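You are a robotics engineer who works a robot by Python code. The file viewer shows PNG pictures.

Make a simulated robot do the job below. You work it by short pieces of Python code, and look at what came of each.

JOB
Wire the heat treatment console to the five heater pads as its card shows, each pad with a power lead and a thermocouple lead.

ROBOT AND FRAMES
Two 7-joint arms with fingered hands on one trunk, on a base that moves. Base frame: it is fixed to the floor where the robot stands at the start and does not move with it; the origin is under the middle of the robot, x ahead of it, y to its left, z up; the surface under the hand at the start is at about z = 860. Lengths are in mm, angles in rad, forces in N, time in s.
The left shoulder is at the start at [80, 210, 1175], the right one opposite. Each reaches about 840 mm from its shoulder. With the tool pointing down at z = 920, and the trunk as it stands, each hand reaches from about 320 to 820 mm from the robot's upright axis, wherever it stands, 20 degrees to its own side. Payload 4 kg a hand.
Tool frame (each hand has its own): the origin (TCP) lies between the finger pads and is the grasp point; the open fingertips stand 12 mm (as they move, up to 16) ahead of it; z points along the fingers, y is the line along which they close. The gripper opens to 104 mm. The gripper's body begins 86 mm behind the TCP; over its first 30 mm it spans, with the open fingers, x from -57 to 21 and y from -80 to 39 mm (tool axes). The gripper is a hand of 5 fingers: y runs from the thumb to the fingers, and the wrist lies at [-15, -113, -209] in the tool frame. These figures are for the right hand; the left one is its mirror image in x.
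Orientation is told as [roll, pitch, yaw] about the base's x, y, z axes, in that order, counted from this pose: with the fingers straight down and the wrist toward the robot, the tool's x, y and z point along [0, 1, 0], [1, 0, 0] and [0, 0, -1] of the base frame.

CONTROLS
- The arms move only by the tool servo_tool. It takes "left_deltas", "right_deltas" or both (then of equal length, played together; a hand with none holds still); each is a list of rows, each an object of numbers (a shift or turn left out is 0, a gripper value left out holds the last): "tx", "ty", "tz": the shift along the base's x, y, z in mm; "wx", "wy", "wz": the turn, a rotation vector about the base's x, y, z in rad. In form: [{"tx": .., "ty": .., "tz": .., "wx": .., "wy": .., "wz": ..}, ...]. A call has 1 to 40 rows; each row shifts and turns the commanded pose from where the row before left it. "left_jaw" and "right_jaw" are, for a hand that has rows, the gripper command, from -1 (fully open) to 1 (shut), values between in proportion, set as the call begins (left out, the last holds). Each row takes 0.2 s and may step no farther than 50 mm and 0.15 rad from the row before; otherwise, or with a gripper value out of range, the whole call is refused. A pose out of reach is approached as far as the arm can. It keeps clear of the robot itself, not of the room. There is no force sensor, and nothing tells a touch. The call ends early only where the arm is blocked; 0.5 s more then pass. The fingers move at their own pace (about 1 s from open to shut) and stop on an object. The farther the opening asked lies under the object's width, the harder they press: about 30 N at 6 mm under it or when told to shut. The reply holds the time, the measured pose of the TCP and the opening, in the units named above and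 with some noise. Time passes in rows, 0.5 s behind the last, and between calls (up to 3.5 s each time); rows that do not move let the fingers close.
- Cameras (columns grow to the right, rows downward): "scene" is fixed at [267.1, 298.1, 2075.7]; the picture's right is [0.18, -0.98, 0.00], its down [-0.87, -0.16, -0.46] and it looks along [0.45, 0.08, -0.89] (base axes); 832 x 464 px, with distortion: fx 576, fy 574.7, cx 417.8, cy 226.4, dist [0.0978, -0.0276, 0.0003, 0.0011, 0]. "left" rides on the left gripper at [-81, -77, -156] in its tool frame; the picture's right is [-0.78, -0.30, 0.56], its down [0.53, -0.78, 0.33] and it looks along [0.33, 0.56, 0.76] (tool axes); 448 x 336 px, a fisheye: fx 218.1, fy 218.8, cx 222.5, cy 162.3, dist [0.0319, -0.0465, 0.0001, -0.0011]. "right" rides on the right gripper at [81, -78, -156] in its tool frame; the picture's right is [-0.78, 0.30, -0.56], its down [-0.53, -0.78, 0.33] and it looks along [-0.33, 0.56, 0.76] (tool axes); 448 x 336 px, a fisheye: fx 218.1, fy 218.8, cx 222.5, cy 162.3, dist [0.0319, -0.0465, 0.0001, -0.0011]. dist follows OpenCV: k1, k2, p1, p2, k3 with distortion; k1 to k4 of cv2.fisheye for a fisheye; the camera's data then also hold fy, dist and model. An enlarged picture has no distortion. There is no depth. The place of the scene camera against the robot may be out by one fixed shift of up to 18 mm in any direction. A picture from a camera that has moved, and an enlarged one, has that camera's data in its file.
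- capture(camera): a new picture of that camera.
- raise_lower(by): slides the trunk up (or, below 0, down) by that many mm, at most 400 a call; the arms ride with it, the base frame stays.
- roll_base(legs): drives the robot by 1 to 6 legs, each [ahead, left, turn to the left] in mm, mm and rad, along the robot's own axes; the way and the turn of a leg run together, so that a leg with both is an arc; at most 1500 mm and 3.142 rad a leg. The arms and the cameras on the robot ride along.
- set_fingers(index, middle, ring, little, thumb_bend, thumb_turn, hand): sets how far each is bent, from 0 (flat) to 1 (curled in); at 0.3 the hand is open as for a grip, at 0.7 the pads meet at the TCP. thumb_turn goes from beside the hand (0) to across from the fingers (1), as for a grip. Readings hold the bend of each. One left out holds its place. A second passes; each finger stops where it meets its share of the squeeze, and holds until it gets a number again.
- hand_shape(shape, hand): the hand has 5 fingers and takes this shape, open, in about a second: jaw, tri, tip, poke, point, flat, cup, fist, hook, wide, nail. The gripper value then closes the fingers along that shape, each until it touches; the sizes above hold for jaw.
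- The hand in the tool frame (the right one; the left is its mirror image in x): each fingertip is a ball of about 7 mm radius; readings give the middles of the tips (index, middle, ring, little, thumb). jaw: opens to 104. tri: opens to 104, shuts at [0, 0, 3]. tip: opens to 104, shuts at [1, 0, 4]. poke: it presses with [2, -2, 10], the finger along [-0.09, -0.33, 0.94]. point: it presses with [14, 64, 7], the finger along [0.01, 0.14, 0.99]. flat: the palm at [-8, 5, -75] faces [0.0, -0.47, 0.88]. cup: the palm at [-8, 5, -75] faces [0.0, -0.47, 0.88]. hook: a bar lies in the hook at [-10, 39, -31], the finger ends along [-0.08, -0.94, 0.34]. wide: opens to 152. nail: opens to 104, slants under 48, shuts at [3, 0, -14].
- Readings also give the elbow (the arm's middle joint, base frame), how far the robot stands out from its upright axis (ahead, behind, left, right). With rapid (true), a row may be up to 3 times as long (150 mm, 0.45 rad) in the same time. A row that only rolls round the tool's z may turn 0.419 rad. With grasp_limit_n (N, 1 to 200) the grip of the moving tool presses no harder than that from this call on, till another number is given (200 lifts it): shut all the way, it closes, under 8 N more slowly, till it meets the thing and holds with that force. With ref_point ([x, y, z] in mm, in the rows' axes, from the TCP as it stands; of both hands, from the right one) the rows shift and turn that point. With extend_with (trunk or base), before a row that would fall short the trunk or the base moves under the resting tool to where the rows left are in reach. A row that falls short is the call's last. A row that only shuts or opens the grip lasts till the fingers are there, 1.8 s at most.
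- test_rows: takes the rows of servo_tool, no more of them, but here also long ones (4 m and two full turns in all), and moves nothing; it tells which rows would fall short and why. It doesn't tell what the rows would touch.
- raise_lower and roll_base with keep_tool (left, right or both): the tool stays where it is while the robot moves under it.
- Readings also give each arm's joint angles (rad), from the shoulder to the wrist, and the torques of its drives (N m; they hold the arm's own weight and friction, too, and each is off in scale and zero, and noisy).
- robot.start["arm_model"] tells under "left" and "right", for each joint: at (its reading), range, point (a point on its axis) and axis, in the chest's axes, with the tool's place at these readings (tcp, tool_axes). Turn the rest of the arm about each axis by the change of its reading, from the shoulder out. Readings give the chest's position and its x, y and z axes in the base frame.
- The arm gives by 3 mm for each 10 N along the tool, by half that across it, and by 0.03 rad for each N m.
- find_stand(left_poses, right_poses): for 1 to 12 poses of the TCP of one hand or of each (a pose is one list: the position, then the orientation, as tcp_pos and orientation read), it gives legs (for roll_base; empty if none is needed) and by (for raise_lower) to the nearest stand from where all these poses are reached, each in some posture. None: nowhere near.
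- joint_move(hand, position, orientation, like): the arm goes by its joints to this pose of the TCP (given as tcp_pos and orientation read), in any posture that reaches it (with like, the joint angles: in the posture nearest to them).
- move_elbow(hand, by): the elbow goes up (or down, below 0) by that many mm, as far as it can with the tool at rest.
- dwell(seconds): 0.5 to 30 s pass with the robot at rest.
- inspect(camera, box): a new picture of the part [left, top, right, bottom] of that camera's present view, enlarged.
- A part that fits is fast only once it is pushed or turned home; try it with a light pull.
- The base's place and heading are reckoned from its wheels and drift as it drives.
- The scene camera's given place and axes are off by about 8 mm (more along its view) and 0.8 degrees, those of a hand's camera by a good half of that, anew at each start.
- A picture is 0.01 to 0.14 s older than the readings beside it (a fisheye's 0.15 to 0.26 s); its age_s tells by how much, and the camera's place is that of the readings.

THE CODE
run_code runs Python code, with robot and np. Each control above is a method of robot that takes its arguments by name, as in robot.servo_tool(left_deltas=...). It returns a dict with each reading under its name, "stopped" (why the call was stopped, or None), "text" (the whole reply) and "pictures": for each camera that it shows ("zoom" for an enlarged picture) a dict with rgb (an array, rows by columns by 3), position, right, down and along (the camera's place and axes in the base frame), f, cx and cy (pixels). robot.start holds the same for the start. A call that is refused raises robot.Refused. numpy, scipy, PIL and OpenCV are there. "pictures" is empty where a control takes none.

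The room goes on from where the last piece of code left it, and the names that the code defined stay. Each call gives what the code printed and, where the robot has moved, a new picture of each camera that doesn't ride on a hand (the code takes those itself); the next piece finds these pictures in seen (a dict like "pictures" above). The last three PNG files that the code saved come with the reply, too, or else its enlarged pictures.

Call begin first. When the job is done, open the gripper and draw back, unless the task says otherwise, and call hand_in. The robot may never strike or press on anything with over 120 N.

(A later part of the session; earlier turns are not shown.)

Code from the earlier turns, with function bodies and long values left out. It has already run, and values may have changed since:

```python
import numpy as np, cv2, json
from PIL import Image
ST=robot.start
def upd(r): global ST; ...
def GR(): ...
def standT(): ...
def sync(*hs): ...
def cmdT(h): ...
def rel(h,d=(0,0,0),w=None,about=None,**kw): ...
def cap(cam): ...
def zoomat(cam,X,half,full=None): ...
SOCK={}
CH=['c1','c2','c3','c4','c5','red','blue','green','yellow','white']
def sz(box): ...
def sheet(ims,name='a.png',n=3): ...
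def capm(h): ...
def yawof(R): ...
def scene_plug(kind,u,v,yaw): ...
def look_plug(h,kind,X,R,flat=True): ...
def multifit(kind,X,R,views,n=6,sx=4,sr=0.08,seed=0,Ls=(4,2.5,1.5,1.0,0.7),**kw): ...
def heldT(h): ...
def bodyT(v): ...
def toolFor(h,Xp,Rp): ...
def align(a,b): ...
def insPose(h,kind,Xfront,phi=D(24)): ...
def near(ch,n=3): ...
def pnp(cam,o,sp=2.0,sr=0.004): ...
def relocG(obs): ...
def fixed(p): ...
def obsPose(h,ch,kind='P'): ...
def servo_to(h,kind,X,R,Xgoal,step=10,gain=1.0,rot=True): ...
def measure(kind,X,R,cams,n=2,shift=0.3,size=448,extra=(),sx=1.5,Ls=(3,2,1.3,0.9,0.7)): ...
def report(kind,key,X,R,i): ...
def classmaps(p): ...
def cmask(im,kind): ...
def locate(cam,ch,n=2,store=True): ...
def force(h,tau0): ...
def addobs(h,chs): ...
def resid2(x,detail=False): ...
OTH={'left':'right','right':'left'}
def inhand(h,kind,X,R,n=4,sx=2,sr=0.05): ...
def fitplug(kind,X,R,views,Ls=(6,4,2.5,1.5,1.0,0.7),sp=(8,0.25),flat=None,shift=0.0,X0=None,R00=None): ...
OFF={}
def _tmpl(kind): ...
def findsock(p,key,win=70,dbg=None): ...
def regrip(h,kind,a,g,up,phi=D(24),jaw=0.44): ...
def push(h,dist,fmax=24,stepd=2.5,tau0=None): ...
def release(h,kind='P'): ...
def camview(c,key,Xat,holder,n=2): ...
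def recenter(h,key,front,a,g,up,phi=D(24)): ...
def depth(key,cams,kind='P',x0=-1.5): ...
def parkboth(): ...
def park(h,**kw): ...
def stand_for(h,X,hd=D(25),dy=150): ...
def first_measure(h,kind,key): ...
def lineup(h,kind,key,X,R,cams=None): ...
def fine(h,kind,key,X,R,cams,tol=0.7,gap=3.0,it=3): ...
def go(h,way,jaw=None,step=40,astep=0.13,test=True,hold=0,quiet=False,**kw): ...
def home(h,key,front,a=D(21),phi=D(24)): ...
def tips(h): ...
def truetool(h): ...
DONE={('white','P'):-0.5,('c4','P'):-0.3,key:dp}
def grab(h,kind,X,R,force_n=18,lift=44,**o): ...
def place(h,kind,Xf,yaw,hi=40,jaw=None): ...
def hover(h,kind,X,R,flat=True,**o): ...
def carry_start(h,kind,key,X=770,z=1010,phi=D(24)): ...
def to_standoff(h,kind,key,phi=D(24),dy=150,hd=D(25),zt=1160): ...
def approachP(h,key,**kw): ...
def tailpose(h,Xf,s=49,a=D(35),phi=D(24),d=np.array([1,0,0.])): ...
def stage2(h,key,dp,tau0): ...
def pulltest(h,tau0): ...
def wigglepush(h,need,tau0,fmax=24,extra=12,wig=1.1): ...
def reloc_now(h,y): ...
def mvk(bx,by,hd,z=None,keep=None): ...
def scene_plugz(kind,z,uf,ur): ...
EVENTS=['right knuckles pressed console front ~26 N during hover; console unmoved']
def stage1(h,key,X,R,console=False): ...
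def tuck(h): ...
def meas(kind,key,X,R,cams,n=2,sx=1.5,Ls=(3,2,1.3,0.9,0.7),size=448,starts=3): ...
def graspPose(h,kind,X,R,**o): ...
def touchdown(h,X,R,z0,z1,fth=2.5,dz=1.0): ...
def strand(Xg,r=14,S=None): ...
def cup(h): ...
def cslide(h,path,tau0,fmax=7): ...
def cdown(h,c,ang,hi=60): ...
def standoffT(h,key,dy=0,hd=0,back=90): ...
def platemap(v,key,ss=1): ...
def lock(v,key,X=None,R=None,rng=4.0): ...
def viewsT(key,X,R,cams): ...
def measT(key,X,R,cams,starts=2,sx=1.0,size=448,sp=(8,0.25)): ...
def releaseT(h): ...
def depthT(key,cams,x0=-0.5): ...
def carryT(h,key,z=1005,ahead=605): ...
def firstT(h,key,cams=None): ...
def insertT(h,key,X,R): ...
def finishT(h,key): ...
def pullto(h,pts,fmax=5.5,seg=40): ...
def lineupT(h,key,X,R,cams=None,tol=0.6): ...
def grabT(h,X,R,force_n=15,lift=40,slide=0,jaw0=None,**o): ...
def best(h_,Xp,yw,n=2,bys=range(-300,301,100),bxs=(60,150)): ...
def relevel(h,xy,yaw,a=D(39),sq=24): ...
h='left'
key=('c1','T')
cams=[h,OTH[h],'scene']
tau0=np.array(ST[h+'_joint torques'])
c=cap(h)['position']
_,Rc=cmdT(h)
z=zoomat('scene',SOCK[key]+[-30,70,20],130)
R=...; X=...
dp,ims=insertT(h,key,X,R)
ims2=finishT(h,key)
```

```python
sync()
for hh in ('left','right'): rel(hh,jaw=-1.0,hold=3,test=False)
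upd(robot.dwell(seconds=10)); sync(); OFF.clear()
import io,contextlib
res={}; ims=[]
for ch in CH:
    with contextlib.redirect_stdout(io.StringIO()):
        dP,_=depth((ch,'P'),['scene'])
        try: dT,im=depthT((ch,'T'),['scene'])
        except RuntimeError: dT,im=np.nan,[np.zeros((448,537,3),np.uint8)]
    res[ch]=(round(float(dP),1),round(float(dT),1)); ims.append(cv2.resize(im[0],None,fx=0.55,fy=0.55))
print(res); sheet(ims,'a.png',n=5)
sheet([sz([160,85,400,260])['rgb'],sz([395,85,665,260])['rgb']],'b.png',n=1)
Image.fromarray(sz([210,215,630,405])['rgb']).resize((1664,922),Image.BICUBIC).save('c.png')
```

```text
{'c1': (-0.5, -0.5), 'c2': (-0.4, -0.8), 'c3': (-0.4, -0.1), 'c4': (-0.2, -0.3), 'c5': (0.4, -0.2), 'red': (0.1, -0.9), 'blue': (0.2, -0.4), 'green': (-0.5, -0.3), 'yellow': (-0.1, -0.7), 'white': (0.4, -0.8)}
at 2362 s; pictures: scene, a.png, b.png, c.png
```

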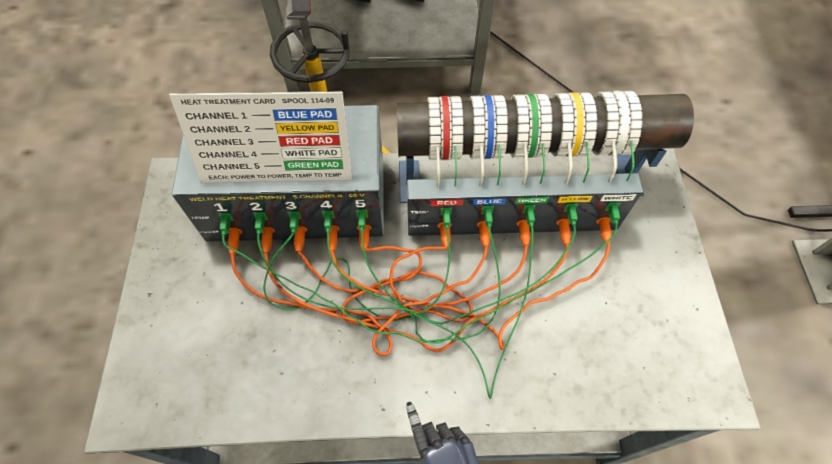

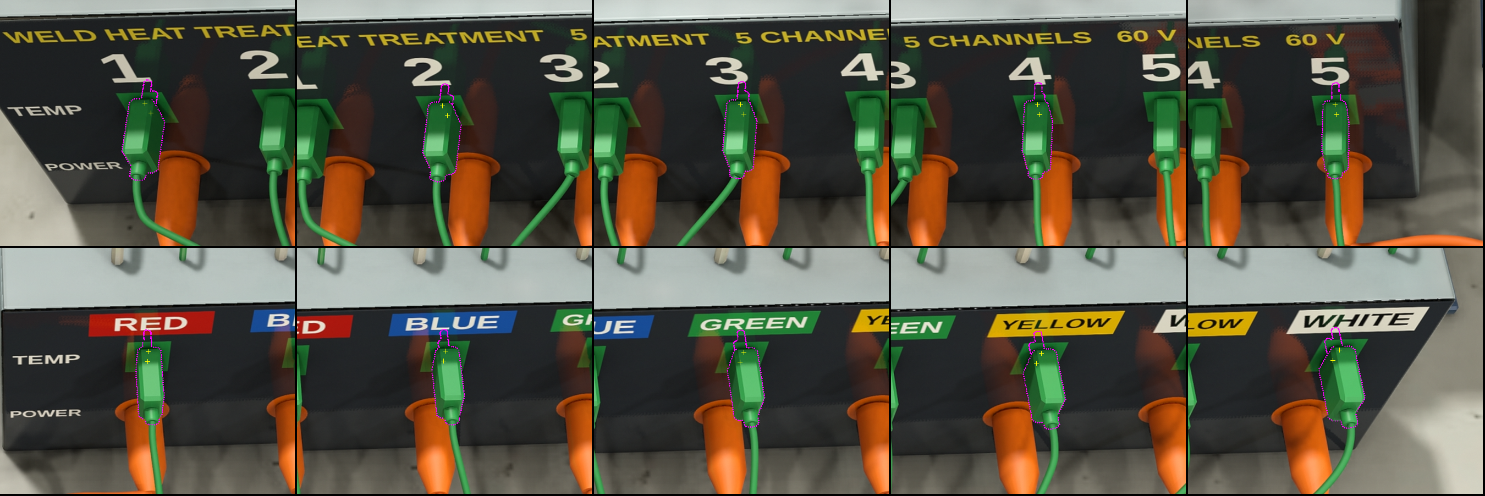

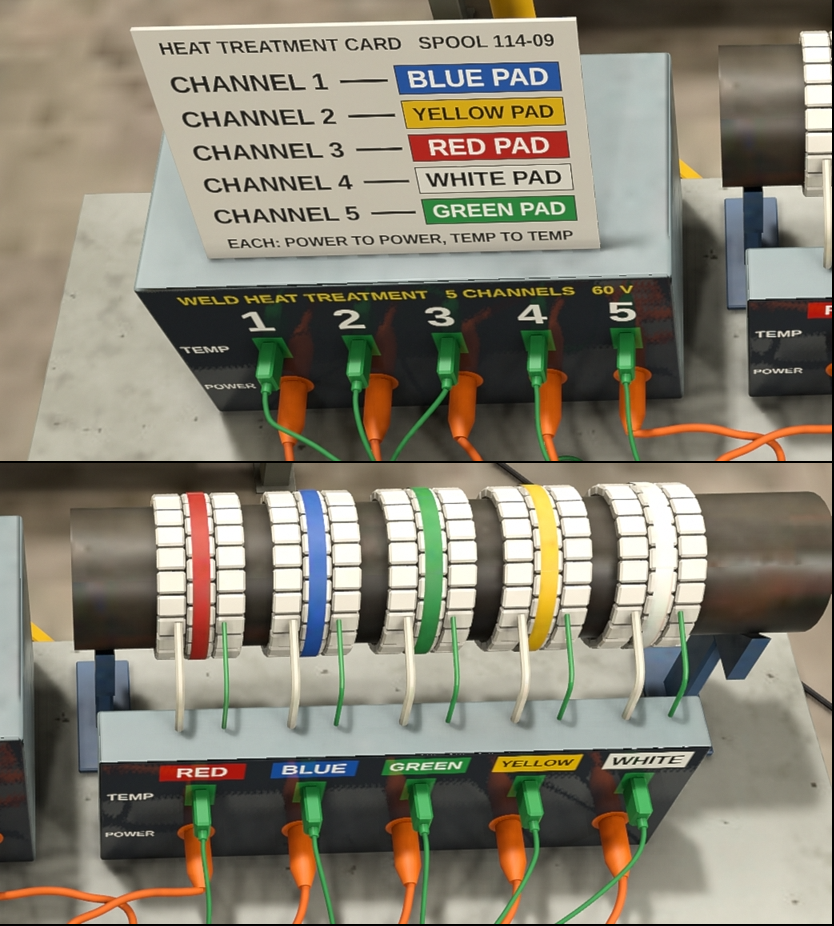

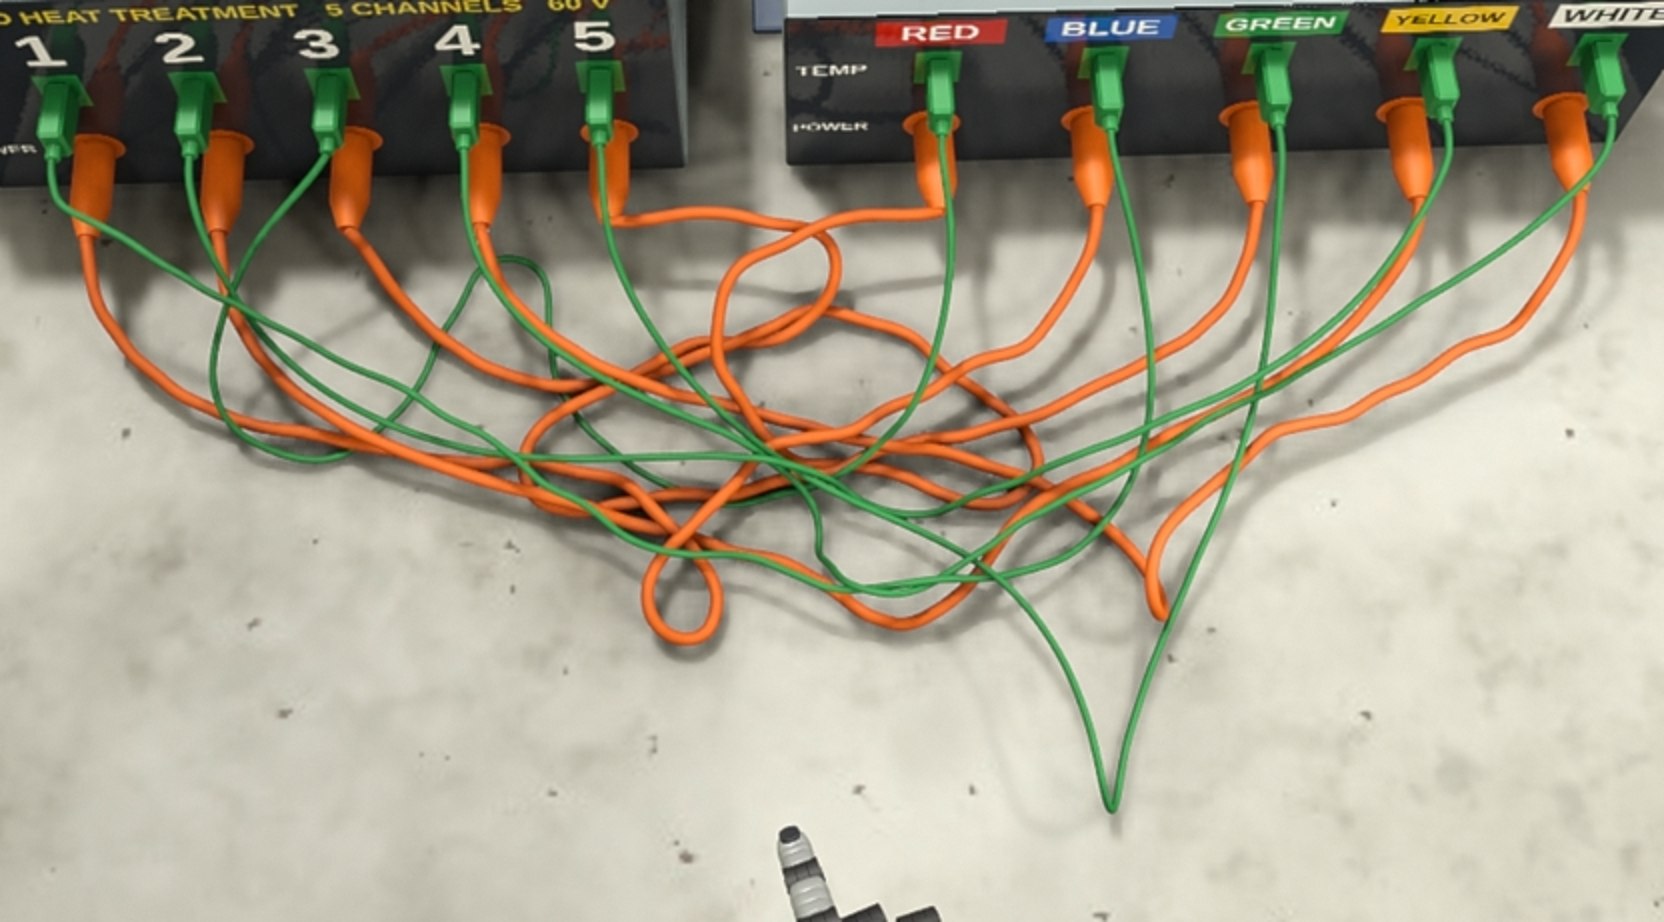

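```python
mvk(-60,standT()[1],0); print(cmdT('left')[0],cmdT('right')[0],ST['left_gripper_width'],ST['right_gripper_width']); print(EVENTS)
```

```text
stand [ -59.05   615.6      0.013 1159.5  ]
[ 227.049 1023.716 1102.3  ] [ 241.355  223.401 1098.8  ] 97.2 97.5
['right knuckles pressed console front ~26 N during hover; console unmoved', 'yellow power plug swung in fingers; hand tilted near pad block, no contact force', 'yellow-pad power plug slipped from the fingers, ~5 cm onto the table', 'fingertip pulled the c2-yellow power lead taut (about 10 N) while nudging it aside', 'a cord swept the loose c4 thermocouple plug about 13 cm across the table']
at 2367 s; pictures: scene
```

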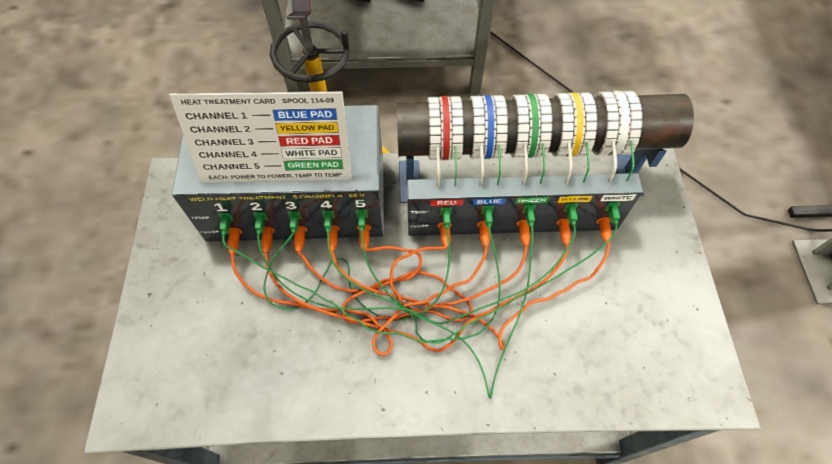

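Request:
hand_in()

```text
Handed in.
```

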